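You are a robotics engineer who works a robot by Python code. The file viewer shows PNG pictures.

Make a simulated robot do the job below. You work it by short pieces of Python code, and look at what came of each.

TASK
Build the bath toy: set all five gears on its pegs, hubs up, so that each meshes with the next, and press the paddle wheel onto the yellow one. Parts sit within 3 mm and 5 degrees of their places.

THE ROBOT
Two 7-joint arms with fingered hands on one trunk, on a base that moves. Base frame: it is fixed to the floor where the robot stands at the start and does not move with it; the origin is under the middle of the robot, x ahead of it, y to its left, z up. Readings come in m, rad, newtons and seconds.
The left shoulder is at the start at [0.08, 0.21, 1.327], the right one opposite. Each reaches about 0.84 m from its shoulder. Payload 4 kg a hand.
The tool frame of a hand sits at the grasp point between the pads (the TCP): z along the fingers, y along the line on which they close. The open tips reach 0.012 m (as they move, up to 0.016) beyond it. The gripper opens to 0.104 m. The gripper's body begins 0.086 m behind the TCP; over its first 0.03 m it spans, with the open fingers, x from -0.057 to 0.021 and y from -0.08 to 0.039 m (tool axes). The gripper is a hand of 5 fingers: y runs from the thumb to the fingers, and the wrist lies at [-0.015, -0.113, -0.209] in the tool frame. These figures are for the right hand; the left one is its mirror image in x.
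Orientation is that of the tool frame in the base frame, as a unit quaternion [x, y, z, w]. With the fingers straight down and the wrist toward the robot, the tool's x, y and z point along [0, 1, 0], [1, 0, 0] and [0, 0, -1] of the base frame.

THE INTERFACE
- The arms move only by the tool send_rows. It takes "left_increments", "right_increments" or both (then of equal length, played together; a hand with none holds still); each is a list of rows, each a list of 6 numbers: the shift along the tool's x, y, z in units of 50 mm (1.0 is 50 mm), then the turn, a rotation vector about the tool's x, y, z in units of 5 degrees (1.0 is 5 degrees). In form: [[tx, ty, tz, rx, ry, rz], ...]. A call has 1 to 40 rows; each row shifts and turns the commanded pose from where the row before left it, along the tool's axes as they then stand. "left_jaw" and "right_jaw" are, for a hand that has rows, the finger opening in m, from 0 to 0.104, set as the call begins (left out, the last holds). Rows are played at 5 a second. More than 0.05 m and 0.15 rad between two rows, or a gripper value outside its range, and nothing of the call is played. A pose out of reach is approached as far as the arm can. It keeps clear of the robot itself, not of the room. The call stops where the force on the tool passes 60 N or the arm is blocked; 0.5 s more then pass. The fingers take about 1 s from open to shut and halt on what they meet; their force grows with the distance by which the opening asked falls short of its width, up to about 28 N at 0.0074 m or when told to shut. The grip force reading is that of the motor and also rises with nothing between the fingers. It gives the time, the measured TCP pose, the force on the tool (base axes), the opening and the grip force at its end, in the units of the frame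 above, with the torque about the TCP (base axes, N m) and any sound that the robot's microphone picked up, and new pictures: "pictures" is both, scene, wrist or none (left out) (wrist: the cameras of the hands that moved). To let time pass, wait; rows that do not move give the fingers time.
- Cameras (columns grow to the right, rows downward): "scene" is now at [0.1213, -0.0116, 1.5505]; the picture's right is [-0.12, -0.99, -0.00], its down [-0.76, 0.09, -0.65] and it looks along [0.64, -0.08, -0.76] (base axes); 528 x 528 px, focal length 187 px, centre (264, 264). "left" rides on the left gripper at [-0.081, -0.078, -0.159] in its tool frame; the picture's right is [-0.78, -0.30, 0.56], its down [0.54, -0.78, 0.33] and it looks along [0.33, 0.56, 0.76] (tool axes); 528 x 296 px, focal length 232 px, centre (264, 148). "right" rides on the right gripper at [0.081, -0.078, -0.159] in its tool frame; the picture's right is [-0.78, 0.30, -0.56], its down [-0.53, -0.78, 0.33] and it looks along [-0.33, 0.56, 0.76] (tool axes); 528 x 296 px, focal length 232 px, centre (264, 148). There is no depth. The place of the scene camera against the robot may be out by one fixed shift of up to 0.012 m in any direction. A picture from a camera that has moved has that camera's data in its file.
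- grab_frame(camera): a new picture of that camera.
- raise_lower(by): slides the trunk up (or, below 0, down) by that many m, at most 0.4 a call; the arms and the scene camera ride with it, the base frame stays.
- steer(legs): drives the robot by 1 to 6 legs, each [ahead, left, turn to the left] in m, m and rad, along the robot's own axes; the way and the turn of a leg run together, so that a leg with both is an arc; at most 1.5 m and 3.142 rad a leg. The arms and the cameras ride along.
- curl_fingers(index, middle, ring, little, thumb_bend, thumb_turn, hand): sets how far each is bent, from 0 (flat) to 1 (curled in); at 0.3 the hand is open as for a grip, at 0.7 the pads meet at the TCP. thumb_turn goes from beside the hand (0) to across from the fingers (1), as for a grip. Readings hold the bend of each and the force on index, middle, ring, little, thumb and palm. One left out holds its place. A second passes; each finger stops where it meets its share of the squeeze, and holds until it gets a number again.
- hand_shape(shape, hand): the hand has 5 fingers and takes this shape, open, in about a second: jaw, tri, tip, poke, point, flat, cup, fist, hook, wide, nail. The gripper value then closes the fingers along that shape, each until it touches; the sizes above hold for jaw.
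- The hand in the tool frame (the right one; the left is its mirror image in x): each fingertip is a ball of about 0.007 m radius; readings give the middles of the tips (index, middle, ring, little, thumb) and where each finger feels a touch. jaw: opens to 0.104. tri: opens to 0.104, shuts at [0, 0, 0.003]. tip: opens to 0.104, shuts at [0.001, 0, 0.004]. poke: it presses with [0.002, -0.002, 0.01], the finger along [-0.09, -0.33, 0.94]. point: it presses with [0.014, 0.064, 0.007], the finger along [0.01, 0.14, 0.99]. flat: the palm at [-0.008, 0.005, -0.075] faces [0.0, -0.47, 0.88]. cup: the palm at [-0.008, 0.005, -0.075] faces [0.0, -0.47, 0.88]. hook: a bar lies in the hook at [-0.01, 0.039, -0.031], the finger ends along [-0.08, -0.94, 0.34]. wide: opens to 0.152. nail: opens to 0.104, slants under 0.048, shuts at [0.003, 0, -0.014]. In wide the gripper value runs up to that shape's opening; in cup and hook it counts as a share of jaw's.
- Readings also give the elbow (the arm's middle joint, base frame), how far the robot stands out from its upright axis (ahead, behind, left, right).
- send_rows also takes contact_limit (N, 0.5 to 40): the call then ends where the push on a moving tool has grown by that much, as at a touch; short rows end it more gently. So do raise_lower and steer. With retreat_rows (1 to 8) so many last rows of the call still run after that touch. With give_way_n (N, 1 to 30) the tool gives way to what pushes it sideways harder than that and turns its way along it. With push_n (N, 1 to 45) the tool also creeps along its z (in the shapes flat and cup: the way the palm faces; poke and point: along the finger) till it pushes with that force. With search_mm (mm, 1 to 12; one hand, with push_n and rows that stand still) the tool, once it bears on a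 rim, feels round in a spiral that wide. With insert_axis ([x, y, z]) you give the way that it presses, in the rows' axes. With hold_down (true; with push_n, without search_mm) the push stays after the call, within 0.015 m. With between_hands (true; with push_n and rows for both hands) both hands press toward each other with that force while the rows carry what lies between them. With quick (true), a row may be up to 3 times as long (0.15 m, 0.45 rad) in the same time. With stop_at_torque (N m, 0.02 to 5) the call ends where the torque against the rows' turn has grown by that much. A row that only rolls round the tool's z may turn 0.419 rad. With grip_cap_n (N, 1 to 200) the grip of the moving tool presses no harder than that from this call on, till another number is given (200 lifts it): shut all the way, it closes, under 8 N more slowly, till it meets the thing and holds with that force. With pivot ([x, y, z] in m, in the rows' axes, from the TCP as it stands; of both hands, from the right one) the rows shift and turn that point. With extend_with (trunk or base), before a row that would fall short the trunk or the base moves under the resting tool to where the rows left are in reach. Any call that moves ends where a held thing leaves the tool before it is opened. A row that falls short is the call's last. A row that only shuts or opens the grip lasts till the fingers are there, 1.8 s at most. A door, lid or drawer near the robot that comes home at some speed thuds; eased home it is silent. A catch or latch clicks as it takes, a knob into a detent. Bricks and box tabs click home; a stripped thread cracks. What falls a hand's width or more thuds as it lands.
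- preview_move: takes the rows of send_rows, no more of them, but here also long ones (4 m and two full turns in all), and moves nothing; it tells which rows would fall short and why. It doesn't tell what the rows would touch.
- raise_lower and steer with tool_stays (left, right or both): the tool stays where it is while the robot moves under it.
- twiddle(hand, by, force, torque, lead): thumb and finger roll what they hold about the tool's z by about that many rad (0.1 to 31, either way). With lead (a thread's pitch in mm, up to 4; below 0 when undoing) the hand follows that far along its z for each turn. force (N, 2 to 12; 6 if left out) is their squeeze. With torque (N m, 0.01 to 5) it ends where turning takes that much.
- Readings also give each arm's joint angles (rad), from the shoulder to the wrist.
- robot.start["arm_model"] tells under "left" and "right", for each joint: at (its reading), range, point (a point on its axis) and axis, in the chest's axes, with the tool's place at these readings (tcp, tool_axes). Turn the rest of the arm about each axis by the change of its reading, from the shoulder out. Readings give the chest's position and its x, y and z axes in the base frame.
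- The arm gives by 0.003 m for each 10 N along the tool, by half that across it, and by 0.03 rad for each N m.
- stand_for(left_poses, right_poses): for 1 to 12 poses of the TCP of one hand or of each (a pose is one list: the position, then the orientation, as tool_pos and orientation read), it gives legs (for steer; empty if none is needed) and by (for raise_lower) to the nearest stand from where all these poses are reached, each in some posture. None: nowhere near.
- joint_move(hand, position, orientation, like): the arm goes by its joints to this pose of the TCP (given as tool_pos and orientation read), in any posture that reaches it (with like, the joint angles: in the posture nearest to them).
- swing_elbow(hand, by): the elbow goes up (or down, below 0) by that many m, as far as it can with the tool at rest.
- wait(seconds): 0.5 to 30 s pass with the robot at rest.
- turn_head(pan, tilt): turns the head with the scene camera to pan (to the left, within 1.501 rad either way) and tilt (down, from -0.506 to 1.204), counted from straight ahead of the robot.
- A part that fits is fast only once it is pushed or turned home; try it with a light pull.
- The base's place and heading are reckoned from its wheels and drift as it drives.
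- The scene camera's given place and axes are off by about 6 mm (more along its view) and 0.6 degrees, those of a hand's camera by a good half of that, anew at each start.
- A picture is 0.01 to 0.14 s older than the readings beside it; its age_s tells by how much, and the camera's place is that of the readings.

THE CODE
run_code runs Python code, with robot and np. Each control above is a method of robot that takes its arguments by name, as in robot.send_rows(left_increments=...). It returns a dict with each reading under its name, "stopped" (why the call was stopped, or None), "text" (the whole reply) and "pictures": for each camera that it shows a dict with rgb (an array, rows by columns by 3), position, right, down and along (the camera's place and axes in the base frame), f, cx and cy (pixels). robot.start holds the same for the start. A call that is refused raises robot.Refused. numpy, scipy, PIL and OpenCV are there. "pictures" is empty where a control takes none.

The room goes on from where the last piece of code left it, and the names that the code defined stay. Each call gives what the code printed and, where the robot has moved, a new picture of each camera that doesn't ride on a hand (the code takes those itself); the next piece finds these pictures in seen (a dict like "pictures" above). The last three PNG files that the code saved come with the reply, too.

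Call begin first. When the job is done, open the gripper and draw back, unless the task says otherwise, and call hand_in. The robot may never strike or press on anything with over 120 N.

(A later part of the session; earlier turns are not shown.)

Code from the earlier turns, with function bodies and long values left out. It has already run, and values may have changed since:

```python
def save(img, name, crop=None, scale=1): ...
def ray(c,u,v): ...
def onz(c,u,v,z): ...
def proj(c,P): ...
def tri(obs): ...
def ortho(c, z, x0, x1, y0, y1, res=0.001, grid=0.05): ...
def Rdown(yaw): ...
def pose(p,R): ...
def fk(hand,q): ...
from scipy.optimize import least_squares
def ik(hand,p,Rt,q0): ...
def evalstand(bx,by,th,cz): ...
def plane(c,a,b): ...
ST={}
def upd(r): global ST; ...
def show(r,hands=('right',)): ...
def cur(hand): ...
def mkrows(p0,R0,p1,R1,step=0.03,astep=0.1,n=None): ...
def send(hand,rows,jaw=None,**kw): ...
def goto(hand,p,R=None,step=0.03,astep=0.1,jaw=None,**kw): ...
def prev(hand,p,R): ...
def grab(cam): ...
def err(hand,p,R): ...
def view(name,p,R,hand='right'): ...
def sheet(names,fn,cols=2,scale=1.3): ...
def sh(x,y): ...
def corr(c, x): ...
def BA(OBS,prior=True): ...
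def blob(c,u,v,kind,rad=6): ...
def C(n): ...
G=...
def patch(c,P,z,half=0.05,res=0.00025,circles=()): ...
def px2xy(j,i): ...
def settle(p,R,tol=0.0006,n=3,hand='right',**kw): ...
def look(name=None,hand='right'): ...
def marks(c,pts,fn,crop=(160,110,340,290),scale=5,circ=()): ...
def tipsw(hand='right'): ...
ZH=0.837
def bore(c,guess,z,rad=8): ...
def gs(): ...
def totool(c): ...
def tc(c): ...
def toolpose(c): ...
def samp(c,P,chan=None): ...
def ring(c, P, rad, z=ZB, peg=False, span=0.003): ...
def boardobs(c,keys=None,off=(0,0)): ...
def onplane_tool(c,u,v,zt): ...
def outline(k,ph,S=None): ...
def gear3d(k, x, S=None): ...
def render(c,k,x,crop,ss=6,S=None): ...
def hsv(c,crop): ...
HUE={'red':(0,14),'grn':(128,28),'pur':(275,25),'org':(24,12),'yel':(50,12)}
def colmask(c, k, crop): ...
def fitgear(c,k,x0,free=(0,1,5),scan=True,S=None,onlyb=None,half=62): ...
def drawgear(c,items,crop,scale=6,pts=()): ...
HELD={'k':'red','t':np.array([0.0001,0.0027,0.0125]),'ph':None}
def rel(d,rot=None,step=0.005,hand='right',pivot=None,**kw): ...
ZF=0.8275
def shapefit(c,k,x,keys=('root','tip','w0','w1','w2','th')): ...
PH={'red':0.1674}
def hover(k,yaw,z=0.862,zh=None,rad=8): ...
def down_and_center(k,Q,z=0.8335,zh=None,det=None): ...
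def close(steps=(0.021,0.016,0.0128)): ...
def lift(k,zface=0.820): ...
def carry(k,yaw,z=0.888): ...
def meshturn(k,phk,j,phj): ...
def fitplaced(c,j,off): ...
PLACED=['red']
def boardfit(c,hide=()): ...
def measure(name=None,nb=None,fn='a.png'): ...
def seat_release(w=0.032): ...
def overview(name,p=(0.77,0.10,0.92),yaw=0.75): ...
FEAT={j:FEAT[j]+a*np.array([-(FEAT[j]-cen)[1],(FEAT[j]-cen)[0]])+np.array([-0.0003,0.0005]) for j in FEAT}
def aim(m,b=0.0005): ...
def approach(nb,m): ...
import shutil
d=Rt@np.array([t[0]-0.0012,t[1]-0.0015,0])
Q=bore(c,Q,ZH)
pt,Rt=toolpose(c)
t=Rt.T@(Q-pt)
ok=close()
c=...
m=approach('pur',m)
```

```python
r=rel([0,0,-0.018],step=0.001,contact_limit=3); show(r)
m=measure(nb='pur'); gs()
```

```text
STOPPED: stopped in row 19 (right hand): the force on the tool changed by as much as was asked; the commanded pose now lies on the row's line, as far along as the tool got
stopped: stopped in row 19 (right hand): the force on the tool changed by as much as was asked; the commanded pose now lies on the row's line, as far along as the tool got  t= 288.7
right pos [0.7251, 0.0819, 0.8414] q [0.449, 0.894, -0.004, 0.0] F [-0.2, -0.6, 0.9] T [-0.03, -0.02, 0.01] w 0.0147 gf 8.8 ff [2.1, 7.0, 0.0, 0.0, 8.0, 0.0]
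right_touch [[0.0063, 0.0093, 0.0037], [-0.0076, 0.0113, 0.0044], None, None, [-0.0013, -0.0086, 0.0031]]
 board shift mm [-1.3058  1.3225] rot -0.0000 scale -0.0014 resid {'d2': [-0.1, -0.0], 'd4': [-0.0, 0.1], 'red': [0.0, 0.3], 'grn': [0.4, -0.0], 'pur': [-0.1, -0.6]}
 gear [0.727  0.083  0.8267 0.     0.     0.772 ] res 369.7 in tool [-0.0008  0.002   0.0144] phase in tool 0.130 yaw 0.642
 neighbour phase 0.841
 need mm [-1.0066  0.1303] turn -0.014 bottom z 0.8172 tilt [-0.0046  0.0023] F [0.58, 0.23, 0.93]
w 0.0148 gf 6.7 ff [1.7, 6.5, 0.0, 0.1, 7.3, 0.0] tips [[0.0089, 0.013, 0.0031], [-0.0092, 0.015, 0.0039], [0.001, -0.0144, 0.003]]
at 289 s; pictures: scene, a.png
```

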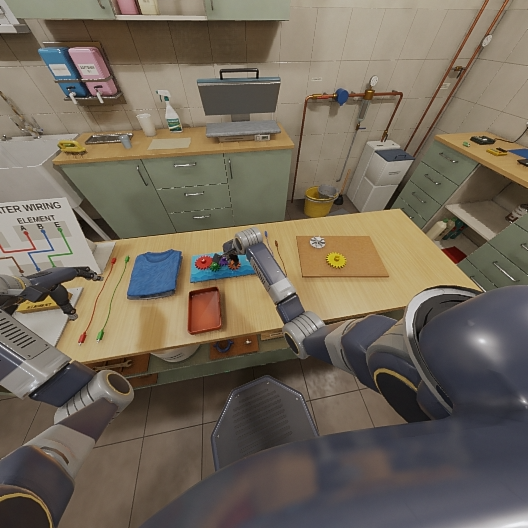

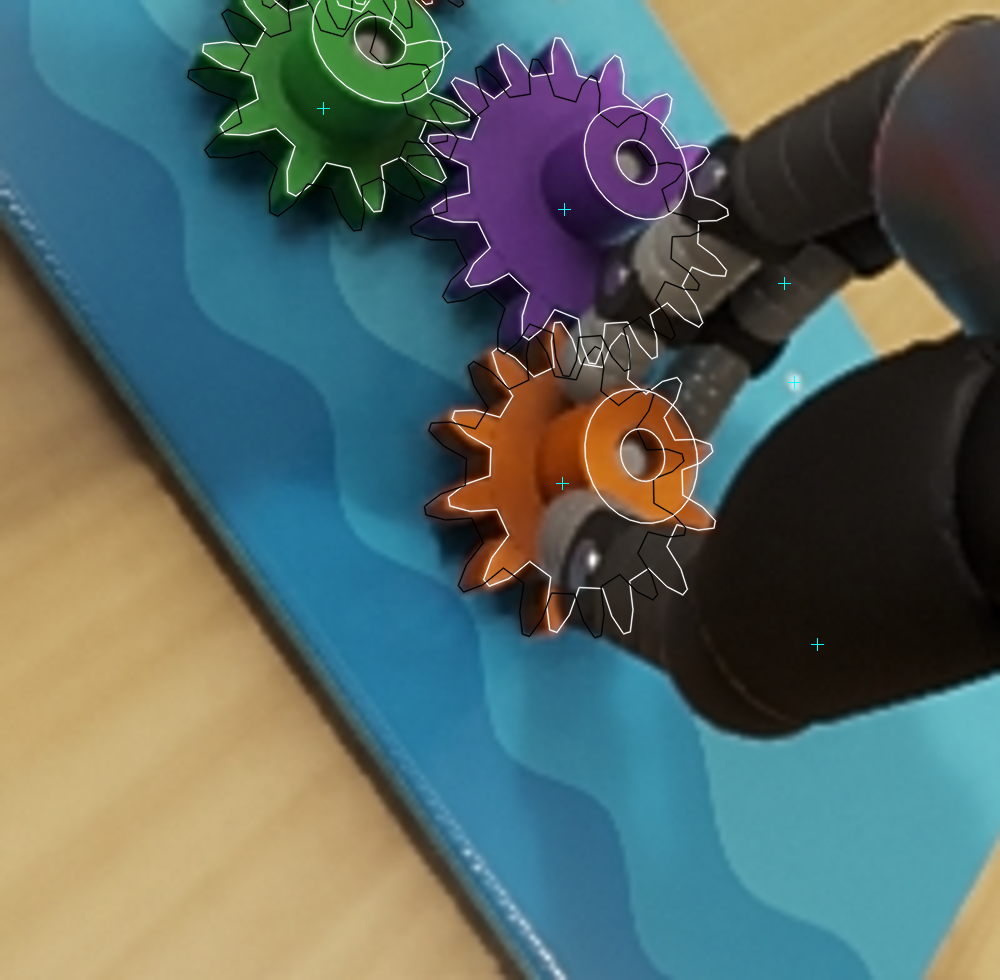

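```python
send('right',[[0]*6]*5,jaw=0.032); gs(); rel([0,0,0.05],step=0.008,contact_limit=5)
PLACED.append('org'); PH['org']=m['x'][5]; HUE['org']=(22,9)
c,F,xs=overview('s_org',p=(0.78,0.05,0.92),yaw=0.65)
shutil.copy('a.png','c.png')
R=Rdown(-0.2)
goto('right',[0.755,-0.357,0.92],R,jaw=0.045)
goto('right',[0.755,-0.357,0.872],R,step=0.012)
c1=look('y1')
goto('right',[0.80,-0.42,0.872],R,step=0.012)
c2=look('y2')
def zoom(c,P,half=55,scale=6,**kw):
    u,v=proj(c,P).astype(int); return marks(c,kw.get('pts',[]),None,crop=(u-half,v-half,u+half,v+half),scale=scale,circ=kw.get('circ',()))
Y=G['yel']; circ=[(np.r_[Y[:2],0.820],0.0433)]
save(np.hstack([zoom(c1,np.r_[Y[:2],0.83],circ=circ),zoom(c2,np.r_[Y[:2],0.83],circ=circ)]),'a.png')
```

```text
w 0.0323 gf 0.0 ff [0.1, 0.1, 0.1, 0.1, 0.0, 0.1] tips [[0.0087, 0.0234, 0.0039], [-0.0089, 0.0226, 0.0041], [0.0004, -0.0236, 0.0029]]
 board shift mm [-0.612  -1.0011] rot 0.0017 scale -0.0046 resid {'d1': [-0.5, -1.5], 'd2': [0.2, 0.5], 'd3': [0.3, 0.1], 'd4': [0.2, 0.0], 'yel': [-0.0, -0.3], 'red': [-0.1, 1.4], 'grn': [-0.2, 0.9], 'pur': [0.0, 0.6], 'org': [-0.1, 0.5]}
red [0.7398 0.2107 0.8275 0.     0.     0.1646] [-0.1  1.4]
grn [0.7159 0.1601 0.8275 0.     0.     0.7342] [-0.2  0.9]
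pur [0.7539 0.1276 0.8275 0.     0.     0.8429] [0.  0.6]
org [0.7266 0.0814 0.8275 0.     0.     0.7875] [-0.1  0.5]
mesh red grn -0.079
mesh grn pur 0.005
mesh pur org -0.031
at 303 s; pictures: scene, b.png, c.png, a.png
```

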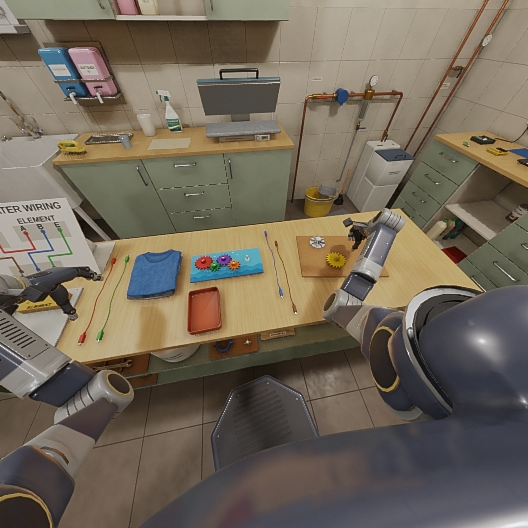

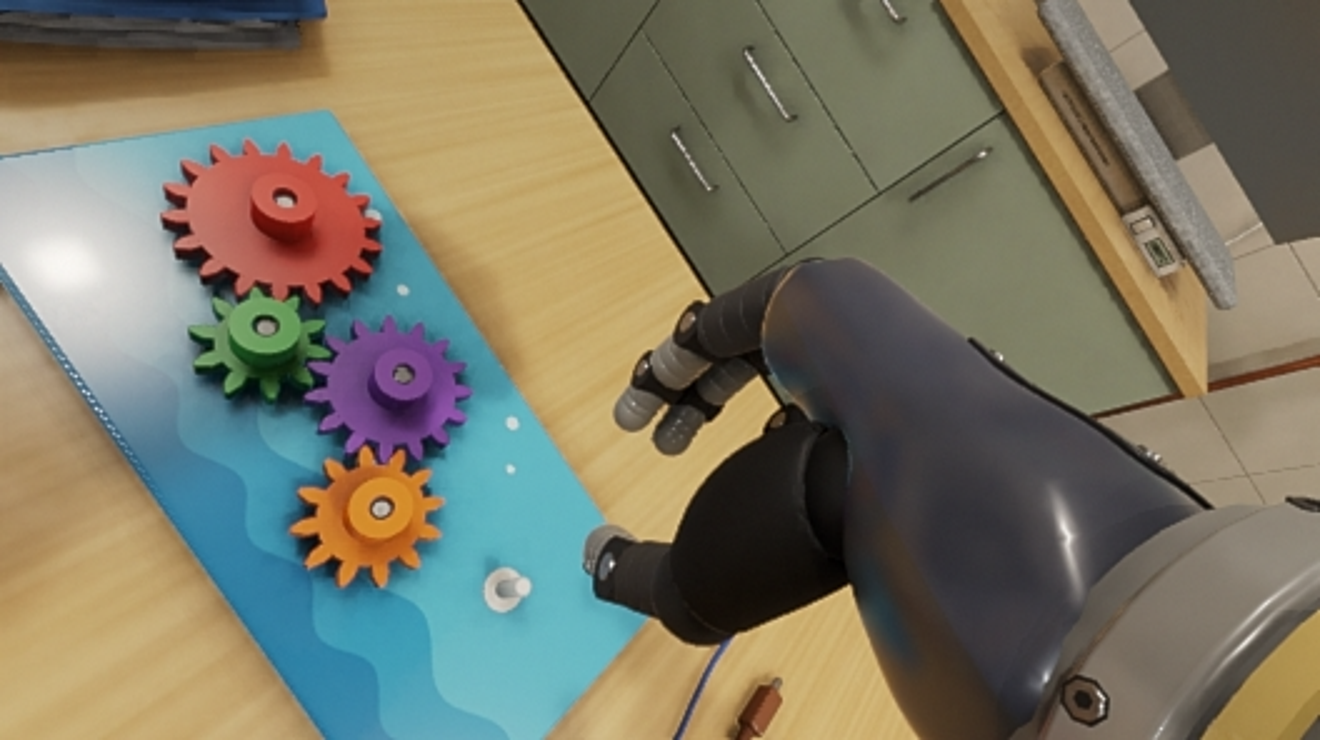

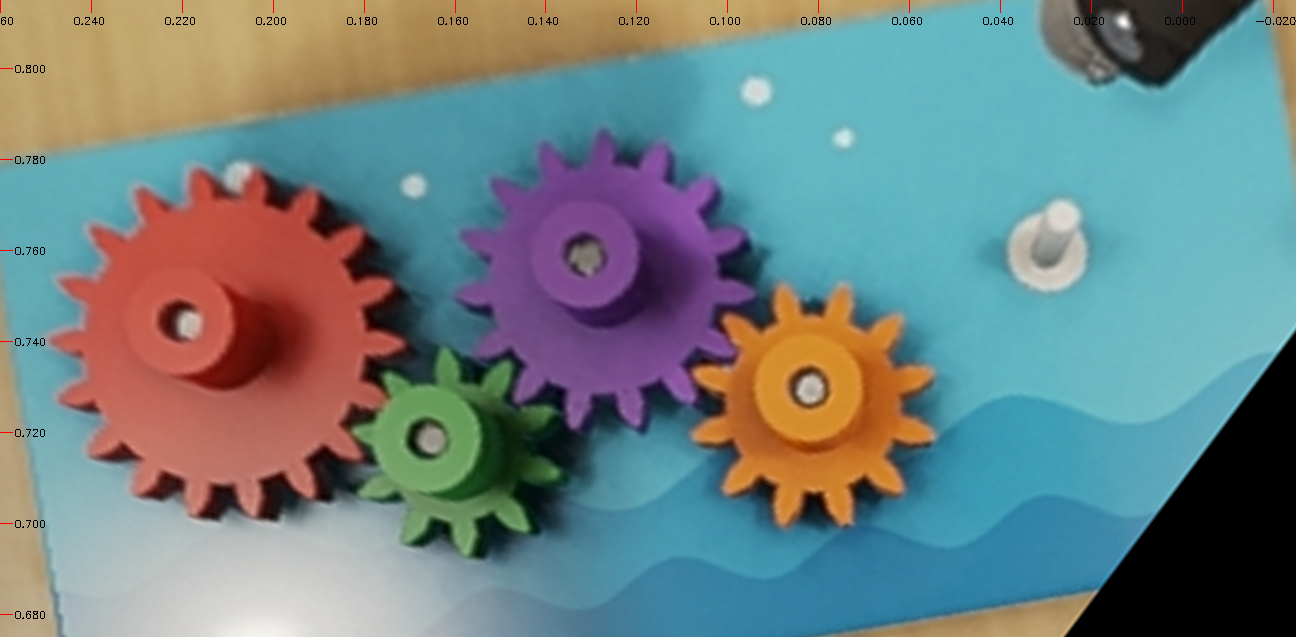

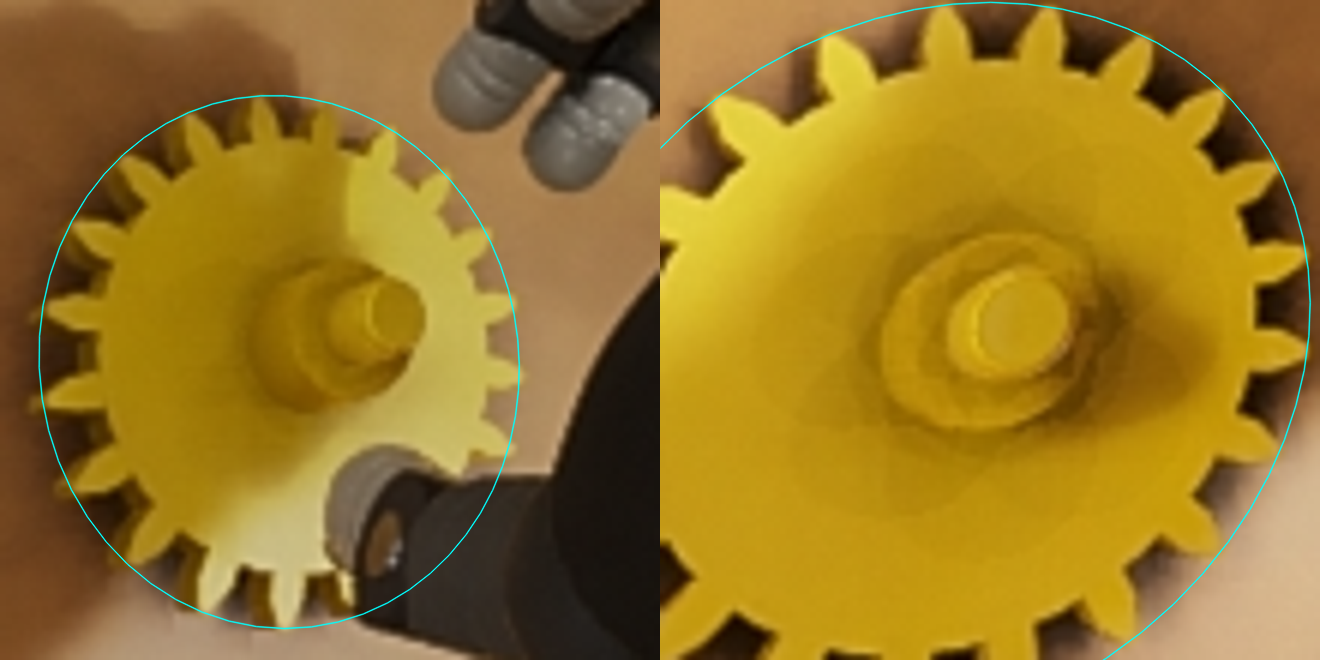

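```python
FEAT.pop('d1',None)
def unzoom(c,P,j,i,half=55,scale=6):
    u,v=proj(c,P).astype(int); return (u-half+j/scale,v-half+i/scale)
P=np.r_[Y[:2],0.83]
top,e=tri([(c1,*unzoom(c1,P,398,316)),(c2,*unzoom(c2,P,1022-660,318))]); print('stub top',top,e)
# gear centre from tooth tips (top face)
tips1=[(45,312),(48,398),(78,226),(122,160),(188,114),(260,98),(326,108),(392,132),(448,175),(490,232),(516,300),(518,375),(514,450),(206,620),(289,628),(133,562),(75,482)]
pts=np.array([onz(c1,*unzoom(c1,P,*t),0.820)[:2] for t in tips1])
f=least_squares(lambda x:np.linalg.norm(pts-x[:2],axis=1)-x[2],np.r_[Y[:2],0.043],x_scale=1e-3); print(f.x); Y=np.r_[f.x[:2],0.836]; 
circ=[(np.r_[Y[:2],0.820],0.0433),(np.r_[Y[:2],0.820],0.011),(np.r_[Y[:2],0.835],0.011),(np.r_[Y[:2],0.835],0.006),(np.r_[Y[:2],0.847],0.005)]
save(np.hstack([zoom(c1,P,half=25,scale=13,circ=circ),zoom(c2,P,half=25,scale=13,circ=circ)]),'a.png')
```

```text
stub top [ 0.7563 -0.3566  0.8518] [array([-0.2, -0.5]), array([0.2, 0.7])]
[ 0.7564 -0.3576  0.0433]
at 303 s; pictures: a.png
```

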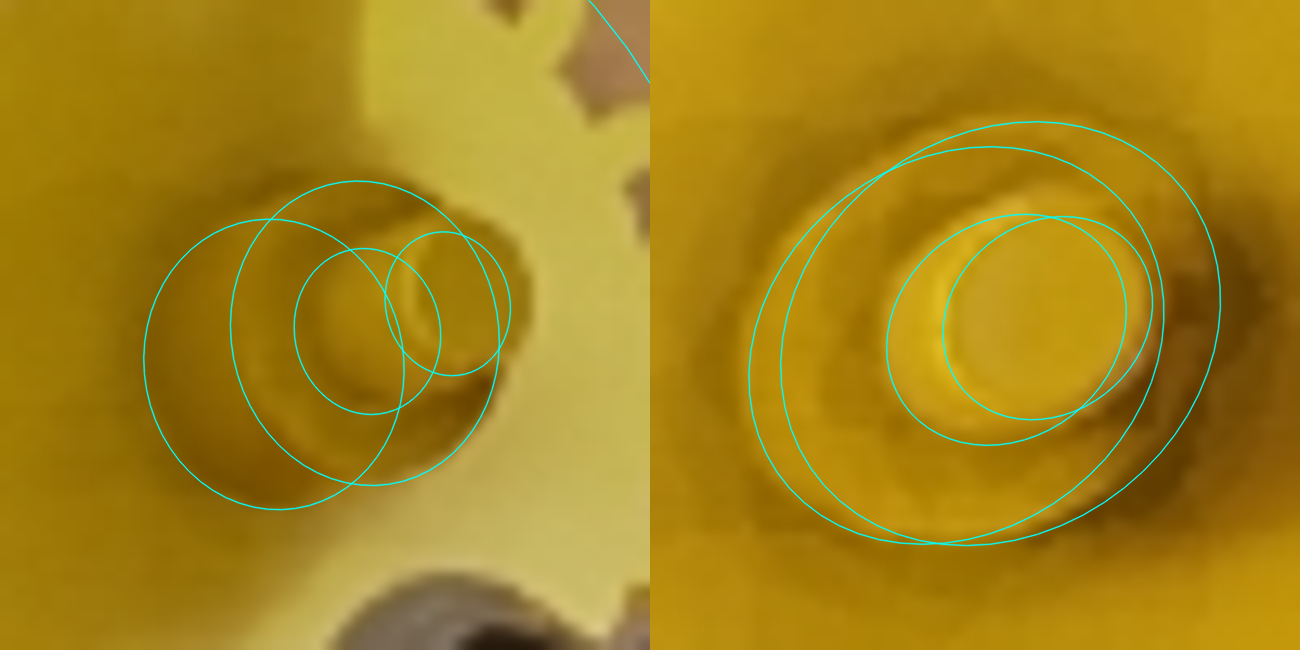

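```python
G['yel']=np.r_[0.7564,-0.3571,0.836]; R=Rdown(-0.2)
p=np.r_[G['yel'][:2],0.875]-R[:,1]*0.0015
goto('right',p,R,step=0.012,jaw=0.04)
c1=look('y3')
Y=G['yel']; circ=[(np.r_[Y[:2],0.820],0.0433),(np.r_[Y[:2],0.836],0.011),(np.r_[Y[:2],0.8505],0.005)]
a=zoom(c1,np.r_[Y[:2],0.83],circ=circ)
r=goto('right',np.r_[p[:2],0.8335],R,step=0.004,contact_limit=3); show(r)
c2=look('y4'); pt,Rt=toolpose(c2); print(pt,Rt.T@(Y-pt))
save(np.hstack([a,zoom(c2,np.r_[Y[:2],0.83],circ=circ)]),'a.png')
```

```text
stopped: None  t= 307.8
right pos [0.755, -0.3575, 0.832] q [0.774, 0.633, 0.0, 0.001] F [-0.2, 0.3, 0.5] T [0.01, -0.02, -0.01] w 0.0412 gf 0.0 ff [0.0, 0.0, 0.0, 0.1, 0.1, 0.0]
[ 0.756  -0.3576  0.8339] [ 0.0006  0.0003 -0.0021]
at 308 s; pictures: scene, a.png
```

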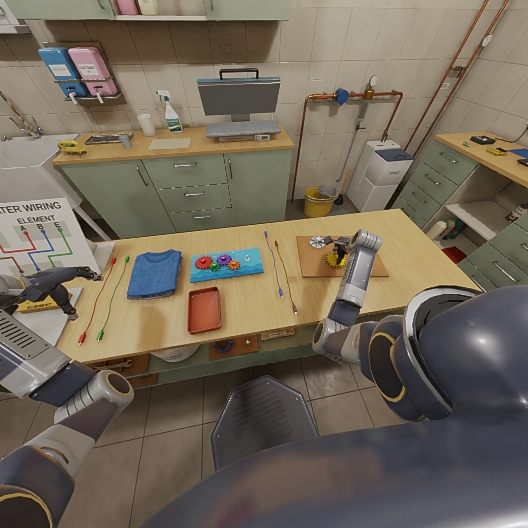

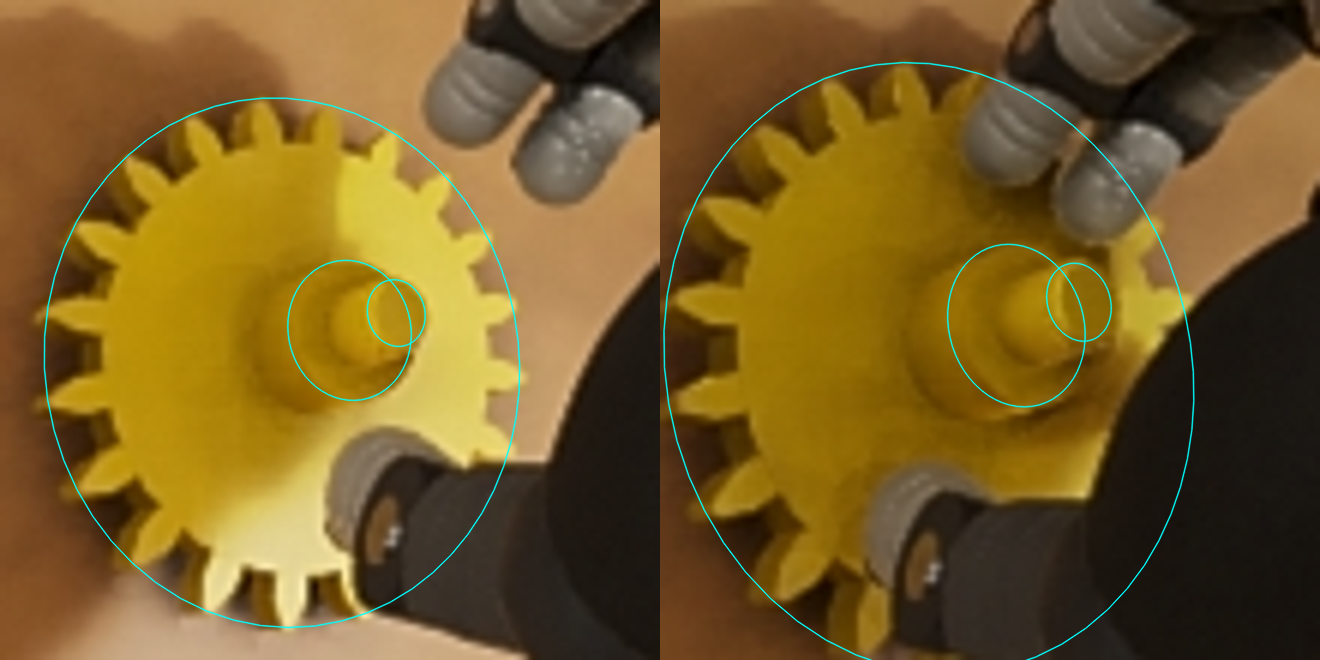

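```python
d=Rt@np.array([0,-0.0008,0]); rel([d[0],d[1],0.001])
ok=close(); print(ok, ST['right_tool_pos'])
if ok:
    lift('yel'); HELD['ph']=None; HUE['yel']=(51,9)
    carry('yel',0.5)
    m=measure(nb='org',fn='b.png')
else:
    c=look(); marks(c,[],'a.png')
```

```text
w 0.0214 gf 1.4 ff [0.2, 0.3, 0.1, 0.1, 0.1, 0.0] tips [[0.0083, 0.0157, 0.002], [-0.0091, 0.017, 0.0032], [-0.0004, -0.0171, 0.0016]]
w 0.0163 gf 4.2 ff [1.7, 2.3, 0.0, 0.0, 2.3, 0.0] tips [[0.0093, 0.0139, 0.0045], [-0.0081, 0.0149, 0.0043], [-0.0008, -0.015, 0.0023]]
w 0.0155 gf 9.6 ff [4.0, 4.7, 0.0, 0.0, 6.7, 0.0] tips [[0.0087, 0.0128, 0.0045], [-0.0092, 0.0144, 0.0045], [-0.0002, -0.0151, 0.0016]]
w 0.0156 gf 10.0 ff [4.3, 5.4, 0.0, 0.1, 7.9, 0.1] tips [[0.0092, 0.0129, 0.0026], [-0.0083, 0.0148, 0.0042], [-0.0007, -0.0138, 0.0024]]
True [0.755, -0.3558, 0.8337]
pick pose [ 0.7537 -0.3557  0.8335] axis [-0.0068 -0.0015  1.    ]
w 0.0146 gf 6.1 ff [3.6, 3.7, 0.0, 0.0, 6.1, 0.0] tips [[0.0084, 0.0132, 0.004], [-0.0083, 0.0139, 0.0035], [-0.0004, -0.0152, 0.0028]]
[0.     0.0025 0.0135]
w 0.0154 gf 6.7 ff [4.4, 4.1, 0.0, 0.0, 5.3, 0.0] tips [[0.0084, 0.0132, 0.004], [-0.0089, 0.0141, 0.0046], [0.0, -0.015, 0.0026]]
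w 0.0154 gf 6.1 ff [4.5, 4.1, 0.0, 0.1, 5.3, 0.0] tips [[0.0084, 0.0132, 0.004], [-0.0089, 0.0141, 0.0046], [0.0, -0.015, 0.0026]]
 board shift mm [-0.2091 -0.934 ] rot -0.0066 scale 0.0044 resid {'d2': [-0.1, 0.1], 'd3': [0.2, 0.5], 'd4': [-0.5, -0.9], 'red': [-0.3, 0.4], 'grn': [0.3, -0.3], 'pur': [0.1, 0.2], 'org': [0.9, 0.6]}
 gear [0.7633 0.0274 0.8734 0.     0.     0.77  ] res 160.4 in tool [0.0002 0.001  0.0135] phase in tool 0.274 yaw 0.496
 neighbour phase 0.783
 need mm [-0.6189  0.3039] turn -0.119 bottom z 0.8639 tilt [ 0.0016 -0.0031] F [-0.17, -0.27, -0.58]
at 326 s; pictures: scene, a.png, b.png
```

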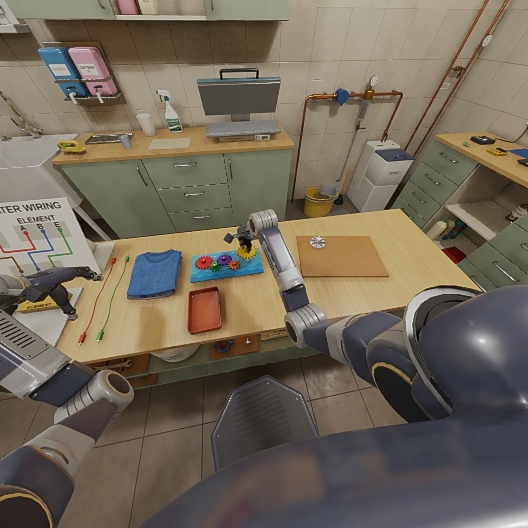

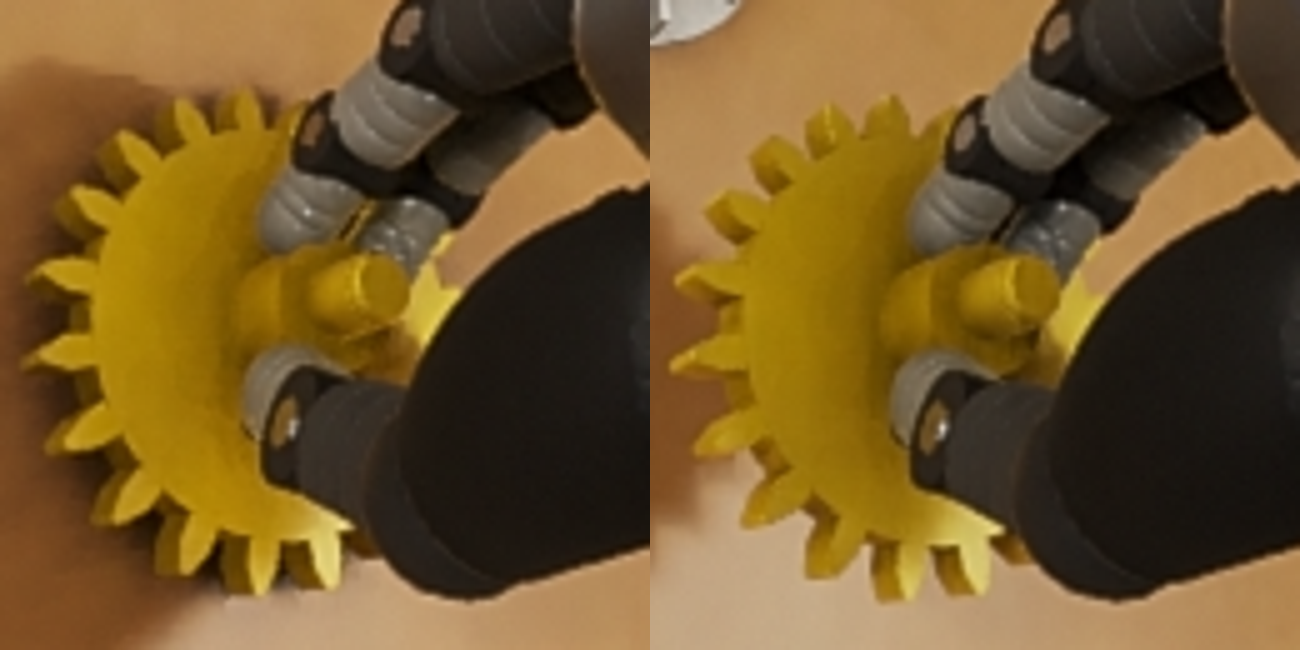

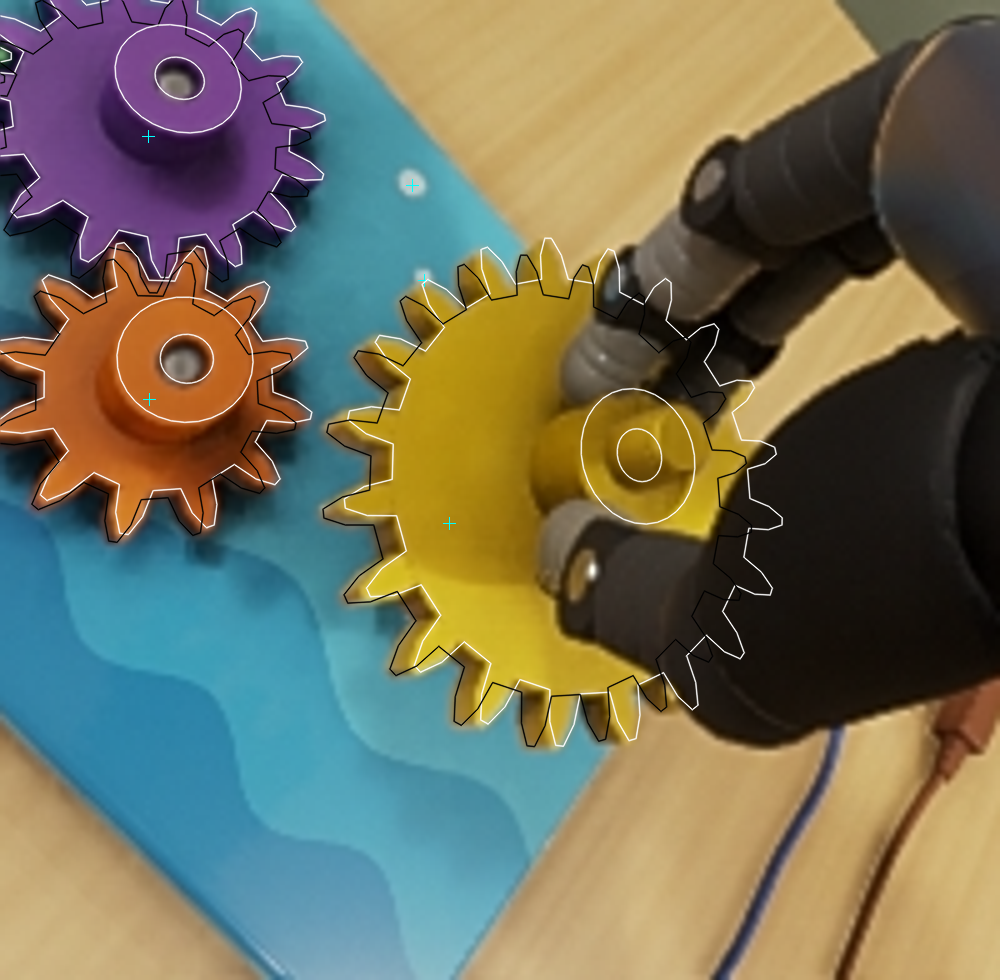

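```python
def boardfit(c,hide=()):
    o=boardobs(c,[j for j in FEAT if j not in PLACED and j not in hide]); off=np.median([o[j]-FEAT[j] for j in o],0) if o else np.zeros(2)
    xs={}
    for j in PLACED:
        u,v=proj(c,np.r_[FEAT[j],ZF])
        if not(20<u<500 and 15<v<280): continue
        try: x,e=fitgear(c,j,np.r_[FEAT[j]+off,ZF,0,0,PH.get(j,0)])
        except Exception as ex: continue
        xs[j]=x
        if np.linalg.norm(x[:2]-FEAT[j]-off)<0.003: o[j]=x[:2]-GOFF.get(j,0)
    cen=np.array([0.74,0.12])
    while True:
        A=[];b=[]
        for j in o:
            q=FEAT[j]-cen; w=0.6 if j in PLACED else 1
            A+=[w*np.array([1,0,-q[1],q[0]]),w*np.array([0,1,q[0],q[1]])]; b+=list(w*(o[j]-FEAT[j]))
        A+=[[0,0,0.05,0],[0,0,0,0.06],[1e-3,0,0,0],[0,1e-3,0,0]]; b+=[0,0,0,0]
        s=np.linalg.lstsq(np.array(A,float),np.array(b),rcond=None)[0]
        F={j:FEAT[j]+s[:2]+s[2]*np.array([-(FEAT[j]-cen)[1],(FEAT[j]-cen)[0]])+s[3]*(FEAT[j]-cen) for j in FEAT}
        e={j:np.linalg.norm(o[j]-F[j])*(0.6 if j in PLACED else 1) for j in o}
        if len(o)>3 and max(e.values())>0.0005: o.pop(max(e,key=e.get))
        else: break
    print(' board shift mm',s[:2]*1e3,'rot %.4f scale %.4f'%(s[2],s[3]),'resid',{j:np.round((o[j]-F[j])*1e3,1).tolist() for j in o})
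    return F,xs
GOFF={'red':np.array([0.0001,0.0003]),'grn':np.array([0.0002,0]),'org':np.array([0.0001,0.0001])}
m=measure(nb='org',fn=None)
m=approach('org',m); gs()
```

```text
board shift mm [ 0.0109 -0.7815] rot -0.0003 scale 0.0011 resid {'d2': [0.0, -0.1], 'd3': [0.0, -0.1], 'red': [-0.1, 0.3], 'grn': [-0.1, -0.2], 'pur': [-0.1, 0.0], 'org': [0.2, 0.3]}
 gear [0.7633 0.0274 0.8734 0.     0.     0.7701] res 161.3 in tool [0.0002 0.0011 0.0135] phase in tool 0.274 yaw 0.497
 neighbour phase 0.783
 need mm [0.1901 0.9087] turn -0.119 bottom z 0.8639 tilt [ 0.0015 -0.003 ] F [-0.15, -0.06, -0.48]
 board shift mm [-0.6027 -1.9099] rot 0.0015 scale -0.0026 resid {'d2': [-0.0, -0.1], 'd3': [-0.0, 0.0], 'd4': [-0.0, -0.0], 'red': [-0.1, 0.1], 'grn': [-0.0, -0.0], 'pur': [-0.0, -0.0], 'org': [0.3, 0.2]}
 gear [0.7638 0.0275 0.8727 0.     0.     0.6564] res 127.5 in tool [0.0003 0.0009 0.0135] phase in tool 0.272 yaw 0.384
 neighbour phase 0.783
 need mm [-0.8713 -0.0242] turn -0.005 bottom z 0.8632 tilt [-0.0004  0.0004] F [-0.05, -0.44, -0.06]
 board shift mm [-0.6214 -0.3238] rot 0.0020 scale -0.0019 resid {'d2': [-0.0, -0.2], 'd3': [0.0, -0.1], 'd4': [0.0, 0.1], 'red': [-0.1, 0.2], 'grn': [-0.1, 0.1], 'pur': [-0.0, -0.1], 'org': [0.2, 0.2]}
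 gear [0.7634 0.0281 0.8581 0.     0.     0.6596] res 115.0 in tool [-0.0003  0.0012  0.0135] phase in tool 0.285 yaw 0.375
 neighbour phase 0.784
 need mm [-0.4318  0.9788] turn -0.009 bottom z 0.8486 tilt [-0.0015 -0.0004] F [0.4, 0.08, -0.25]
 board shift mm [ 0.2636 -1.0459] rot 0.0005 scale -0.0070 resid {'d2': [-0.0, -0.2], 'd3': [-0.1, -0.1], 'd4': [-0.0, 0.2], 'red': [-0.0, 0.2], 'grn': [0.1, 0.0], 'pur': [-0.1, -0.2], 'org': [0.4, 0.2]}
 gear [0.7645 0.0282 0.8513 0.     0.     0.6261] res 114.9 in tool [-0.0001  0.0008  0.0135] phase in tool 0.252 yaw 0.374
 neighbour phase 0.784
 need mm [-0.9435  0.5284] turn 0.025 bottom z 0.8418 tilt [0.0009 0.0012] F [0.31, 0.18, -0.2]
stopped: None  t= 333.6
right pos [0.7621, 0.0281, 0.8588] q [0.562, 0.827, -0.001, 0.0] F [1.3, -0.5, -0.6] T [0.0, -0.01, -0.03] w 0.0146 gf 6.0 ff [2.8, 3.8, 0.1, 0.0, 5.3, 0.0]
right_touch [[0.005, 0.0088, 0.004], [-0.0064, 0.0112, 0.0042], None, None, [-0.0012, -0.0088, 0.0031]]
 board shift mm [0.7168 0.0783] rot -0.0005 scale 0.0011 resid {'d2': [0.0, -0.1], 'd3': [0.0, -0.0], 'd4': [-0.1, 0.0], 'red': [-0.1, 0.4], 'grn': [-0.1, -0.1], 'pur': [0.0, -0.1], 'org': [0.3, 0.1]}
 gear [0.7643 0.029  0.8453 0.     0.     0.658 ] res 109.9 in tool [-0.0001  0.0008  0.0135] phase in tool 0.284 yaw 0.374
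 neighbour phase 0.781
 need mm [-0.1267  0.1598] turn -0.005 bottom z 0.8358 tilt [ 0.0008 -0.0007] F [0.06, 0.04, -0.1]
w 0.0154 gf 5.7 ff [2.7, 3.3, 0.0, 0.0, 4.1, 0.0] tips [[0.0094, 0.0129, 0.0039], [-0.0093, 0.0143, 0.0036], [0.0, -0.0151, 0.0021]]
at 334 s; pictures: scene, a.png
```

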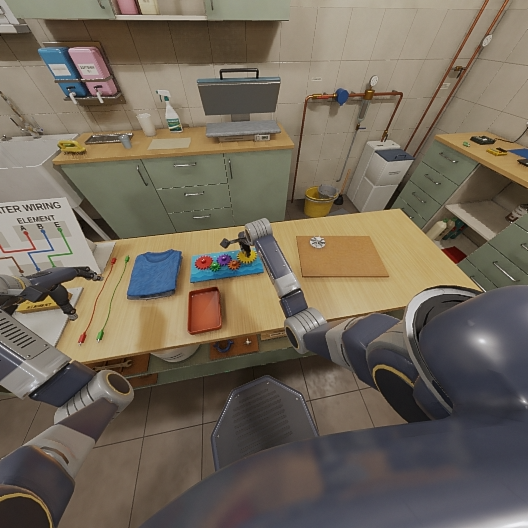

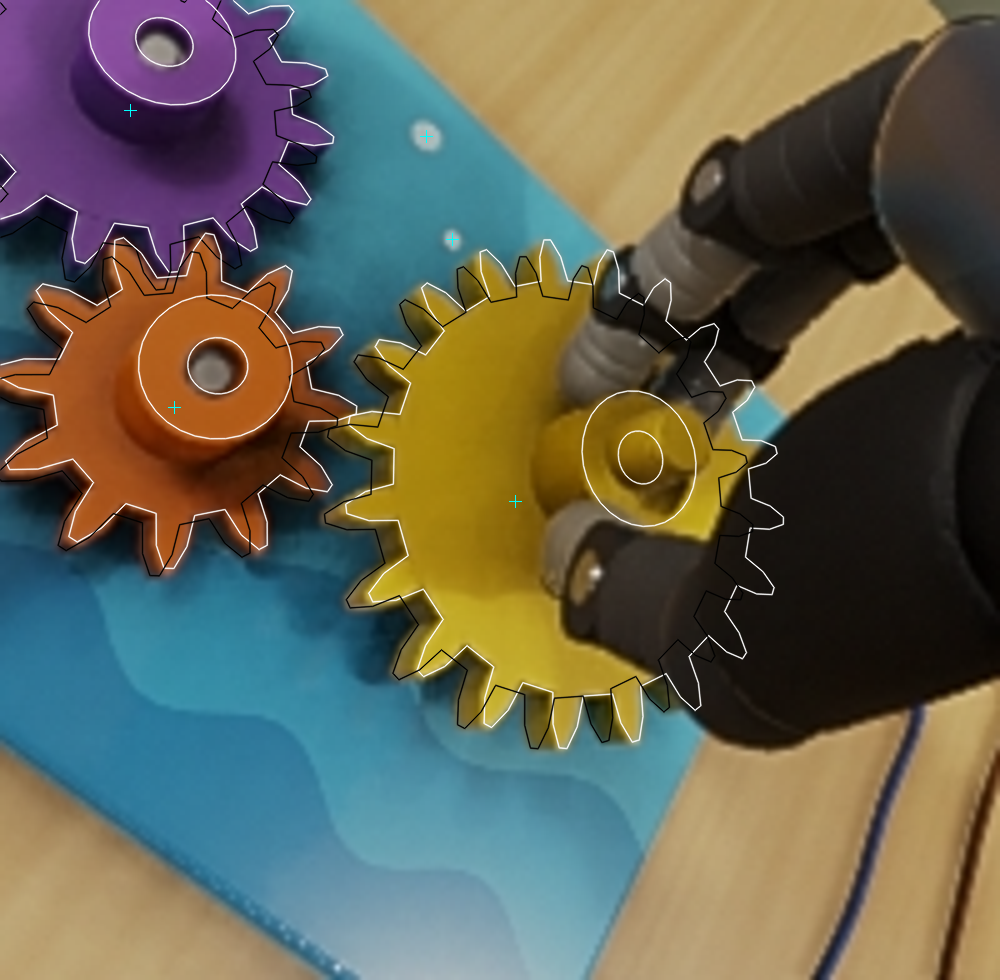

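```python
r=rel([0,0,-0.021],step=0.001,contact_limit=3); show(r)
m=measure(nb='org'); gs()
```

```text
STOPPED: stopped in row 20 (right hand): the force on the tool changed by as much as was asked; the commanded pose now lies on the row's line, as far along as the tool got
stopped: stopped in row 20 (right hand): the force on the tool changed by as much as was asked; the commanded pose now lies on the row's line, as far along as the tool got  t= 338.7
right pos [0.7618, 0.0286, 0.8409] q [0.562, 0.827, -0.001, 0.0] F [1.3, 0.3, 0.2] T [0.02, -0.03, 0.0] w 0.0155 gf 12.1 ff [6.4, 5.4, 0.0, 0.1, 10.0, 0.0]
right_touch [[0.0048, 0.0099, 0.0037], [-0.0059, 0.0105, 0.0041], None, None, [-0.0004, -0.0091, 0.002]]
 board shift mm [-0.638 -0.19 ] rot 0.0024 scale -0.0034 resid {'d2': [-0.1, -0.3], 'd3': [-0.1, -0.0], 'd4': [0.1, 0.1], 'red': [-0.1, 0.4], 'grn': [-0.1, 0.1], 'pur': [-0.1, -0.1], 'org': [0.5, 0.2]}
 gear [0.7635 0.029  0.8271 0.     0.     0.628 ] res 84.8 in tool [-0.      0.0007  0.0135] phase in tool 0.252 yaw 0.376
 neighbour phase 0.802
 need mm [-0.5996  0.3437] turn 0.012 bottom z 0.8176 tilt [-0.0014 -0.0016] F [0.29, -0.14, 0.03]
w 0.0159 gf 8.2 ff [5.0, 5.0, 0.0, 0.0, 6.6, 0.0] tips [[0.0079, 0.013, 0.0037], [-0.0094, 0.0147, 0.0041], [0.0, -0.0144, 0.0024]]
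at 339 s; pictures: scene, a.png
```

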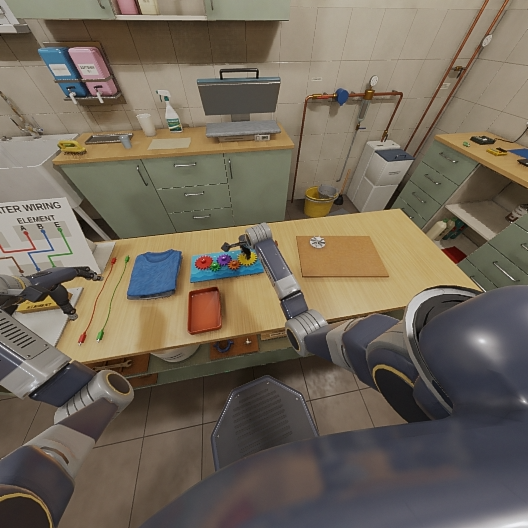

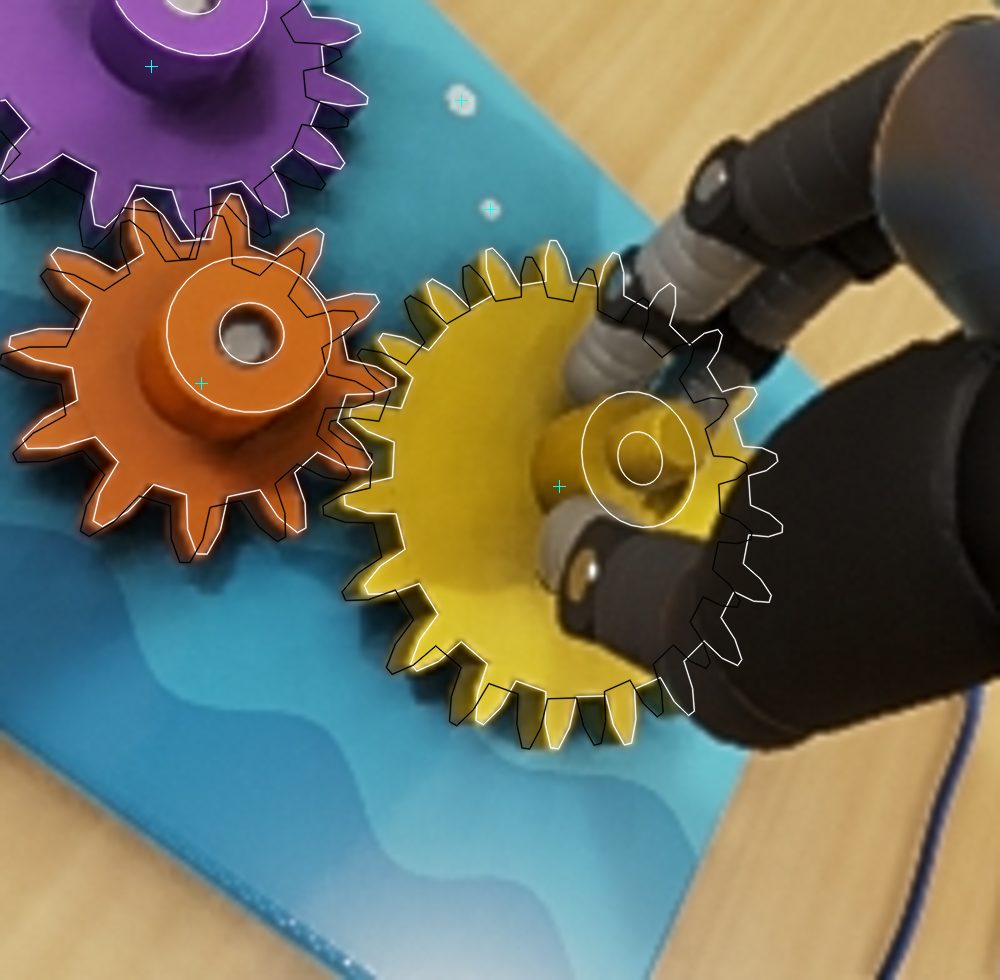

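```python
send('right',[[0]*6]*5,jaw=0.034); gs(); rel([0,0,0.06],step=0.008,contact_limit=5)
PLACED.append('yel'); PH['yel']=m['x'][5]
c,F,xs=overview('s_yel',p=(0.79,0.02,0.925),yaw=0.6)
shutil.copy('a.png','c.png')
R=Rdown(-0.12); W=G['pad']
goto('right',[0.79,0.0,0.94],Rdown(0.5))
goto('right',np.r_[W[:2],0.93],R,jaw=0.04)
goto('right',np.r_[W[:2],0.872],R,step=0.012)
c1=look('w1')
goto('right',np.r_[W[:2]+[0.04,-0.06],0.872],R,step=0.012)
c2=look('w2')
goto('right',np.r_[W[:2]+[-0.055,0.06],0.872],R,step=0.012)
c3=look('w3')
goto('right',np.r_[W[:2]+[-0.06,0.0],0.872],Rdown(-0.5),step=0.012)
c4=look('w4')
P=np.r_[W[:2],0.82]
save(np.vstack([np.hstack([zoom(c1,P),zoom(c2,P)]),np.hstack([zoom(c3,P),zoom(c4,P)])]),'a.png')
```

```text
w 0.0346 gf 0.0 ff [0.0, 0.0, 0.0, 0.0, 0.0, 0.0] tips [[0.0089, 0.0244, 0.0044], [-0.0093, 0.0248, 0.0043], [0.0005, -0.0246, 0.0034]]
 board shift mm [-0.751  -0.5251] rot -0.0000 scale 0.0011 resid {'d2': [0.0, -0.3], 'd3': [0.1, -0.1], 'd4': [0.1, -0.0], 'red': [-0.3, 0.0], 'grn': [-0.3, 0.4], 'pur': [-0.2, 0.2], 'org': [0.1, 0.4], 'yel': [0.1, 0.1]}
red [0.7398 0.2106 0.8275 0.     0.     0.1654] [-0.2  0.3]
grn [0.7158 0.1603 0.8275 0.     0.     0.7324] [-0.1  0.4]
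pur [0.7536 0.1278 0.8275 0.     0.     0.8423] [-0.2  0.2]
org [0.7266 0.0817 0.8275 0.     0.     0.797 ] [0.2 0.5]
yel [0.7628 0.0286 0.8275 0.     0.     0.6417] [0.1 0.1]
mesh red grn -0.079
mesh grn pur 0.007
mesh pur org -0.040
mesh org yel 0.001
at 359 s; pictures: scene, b.png, c.png, a.png
```

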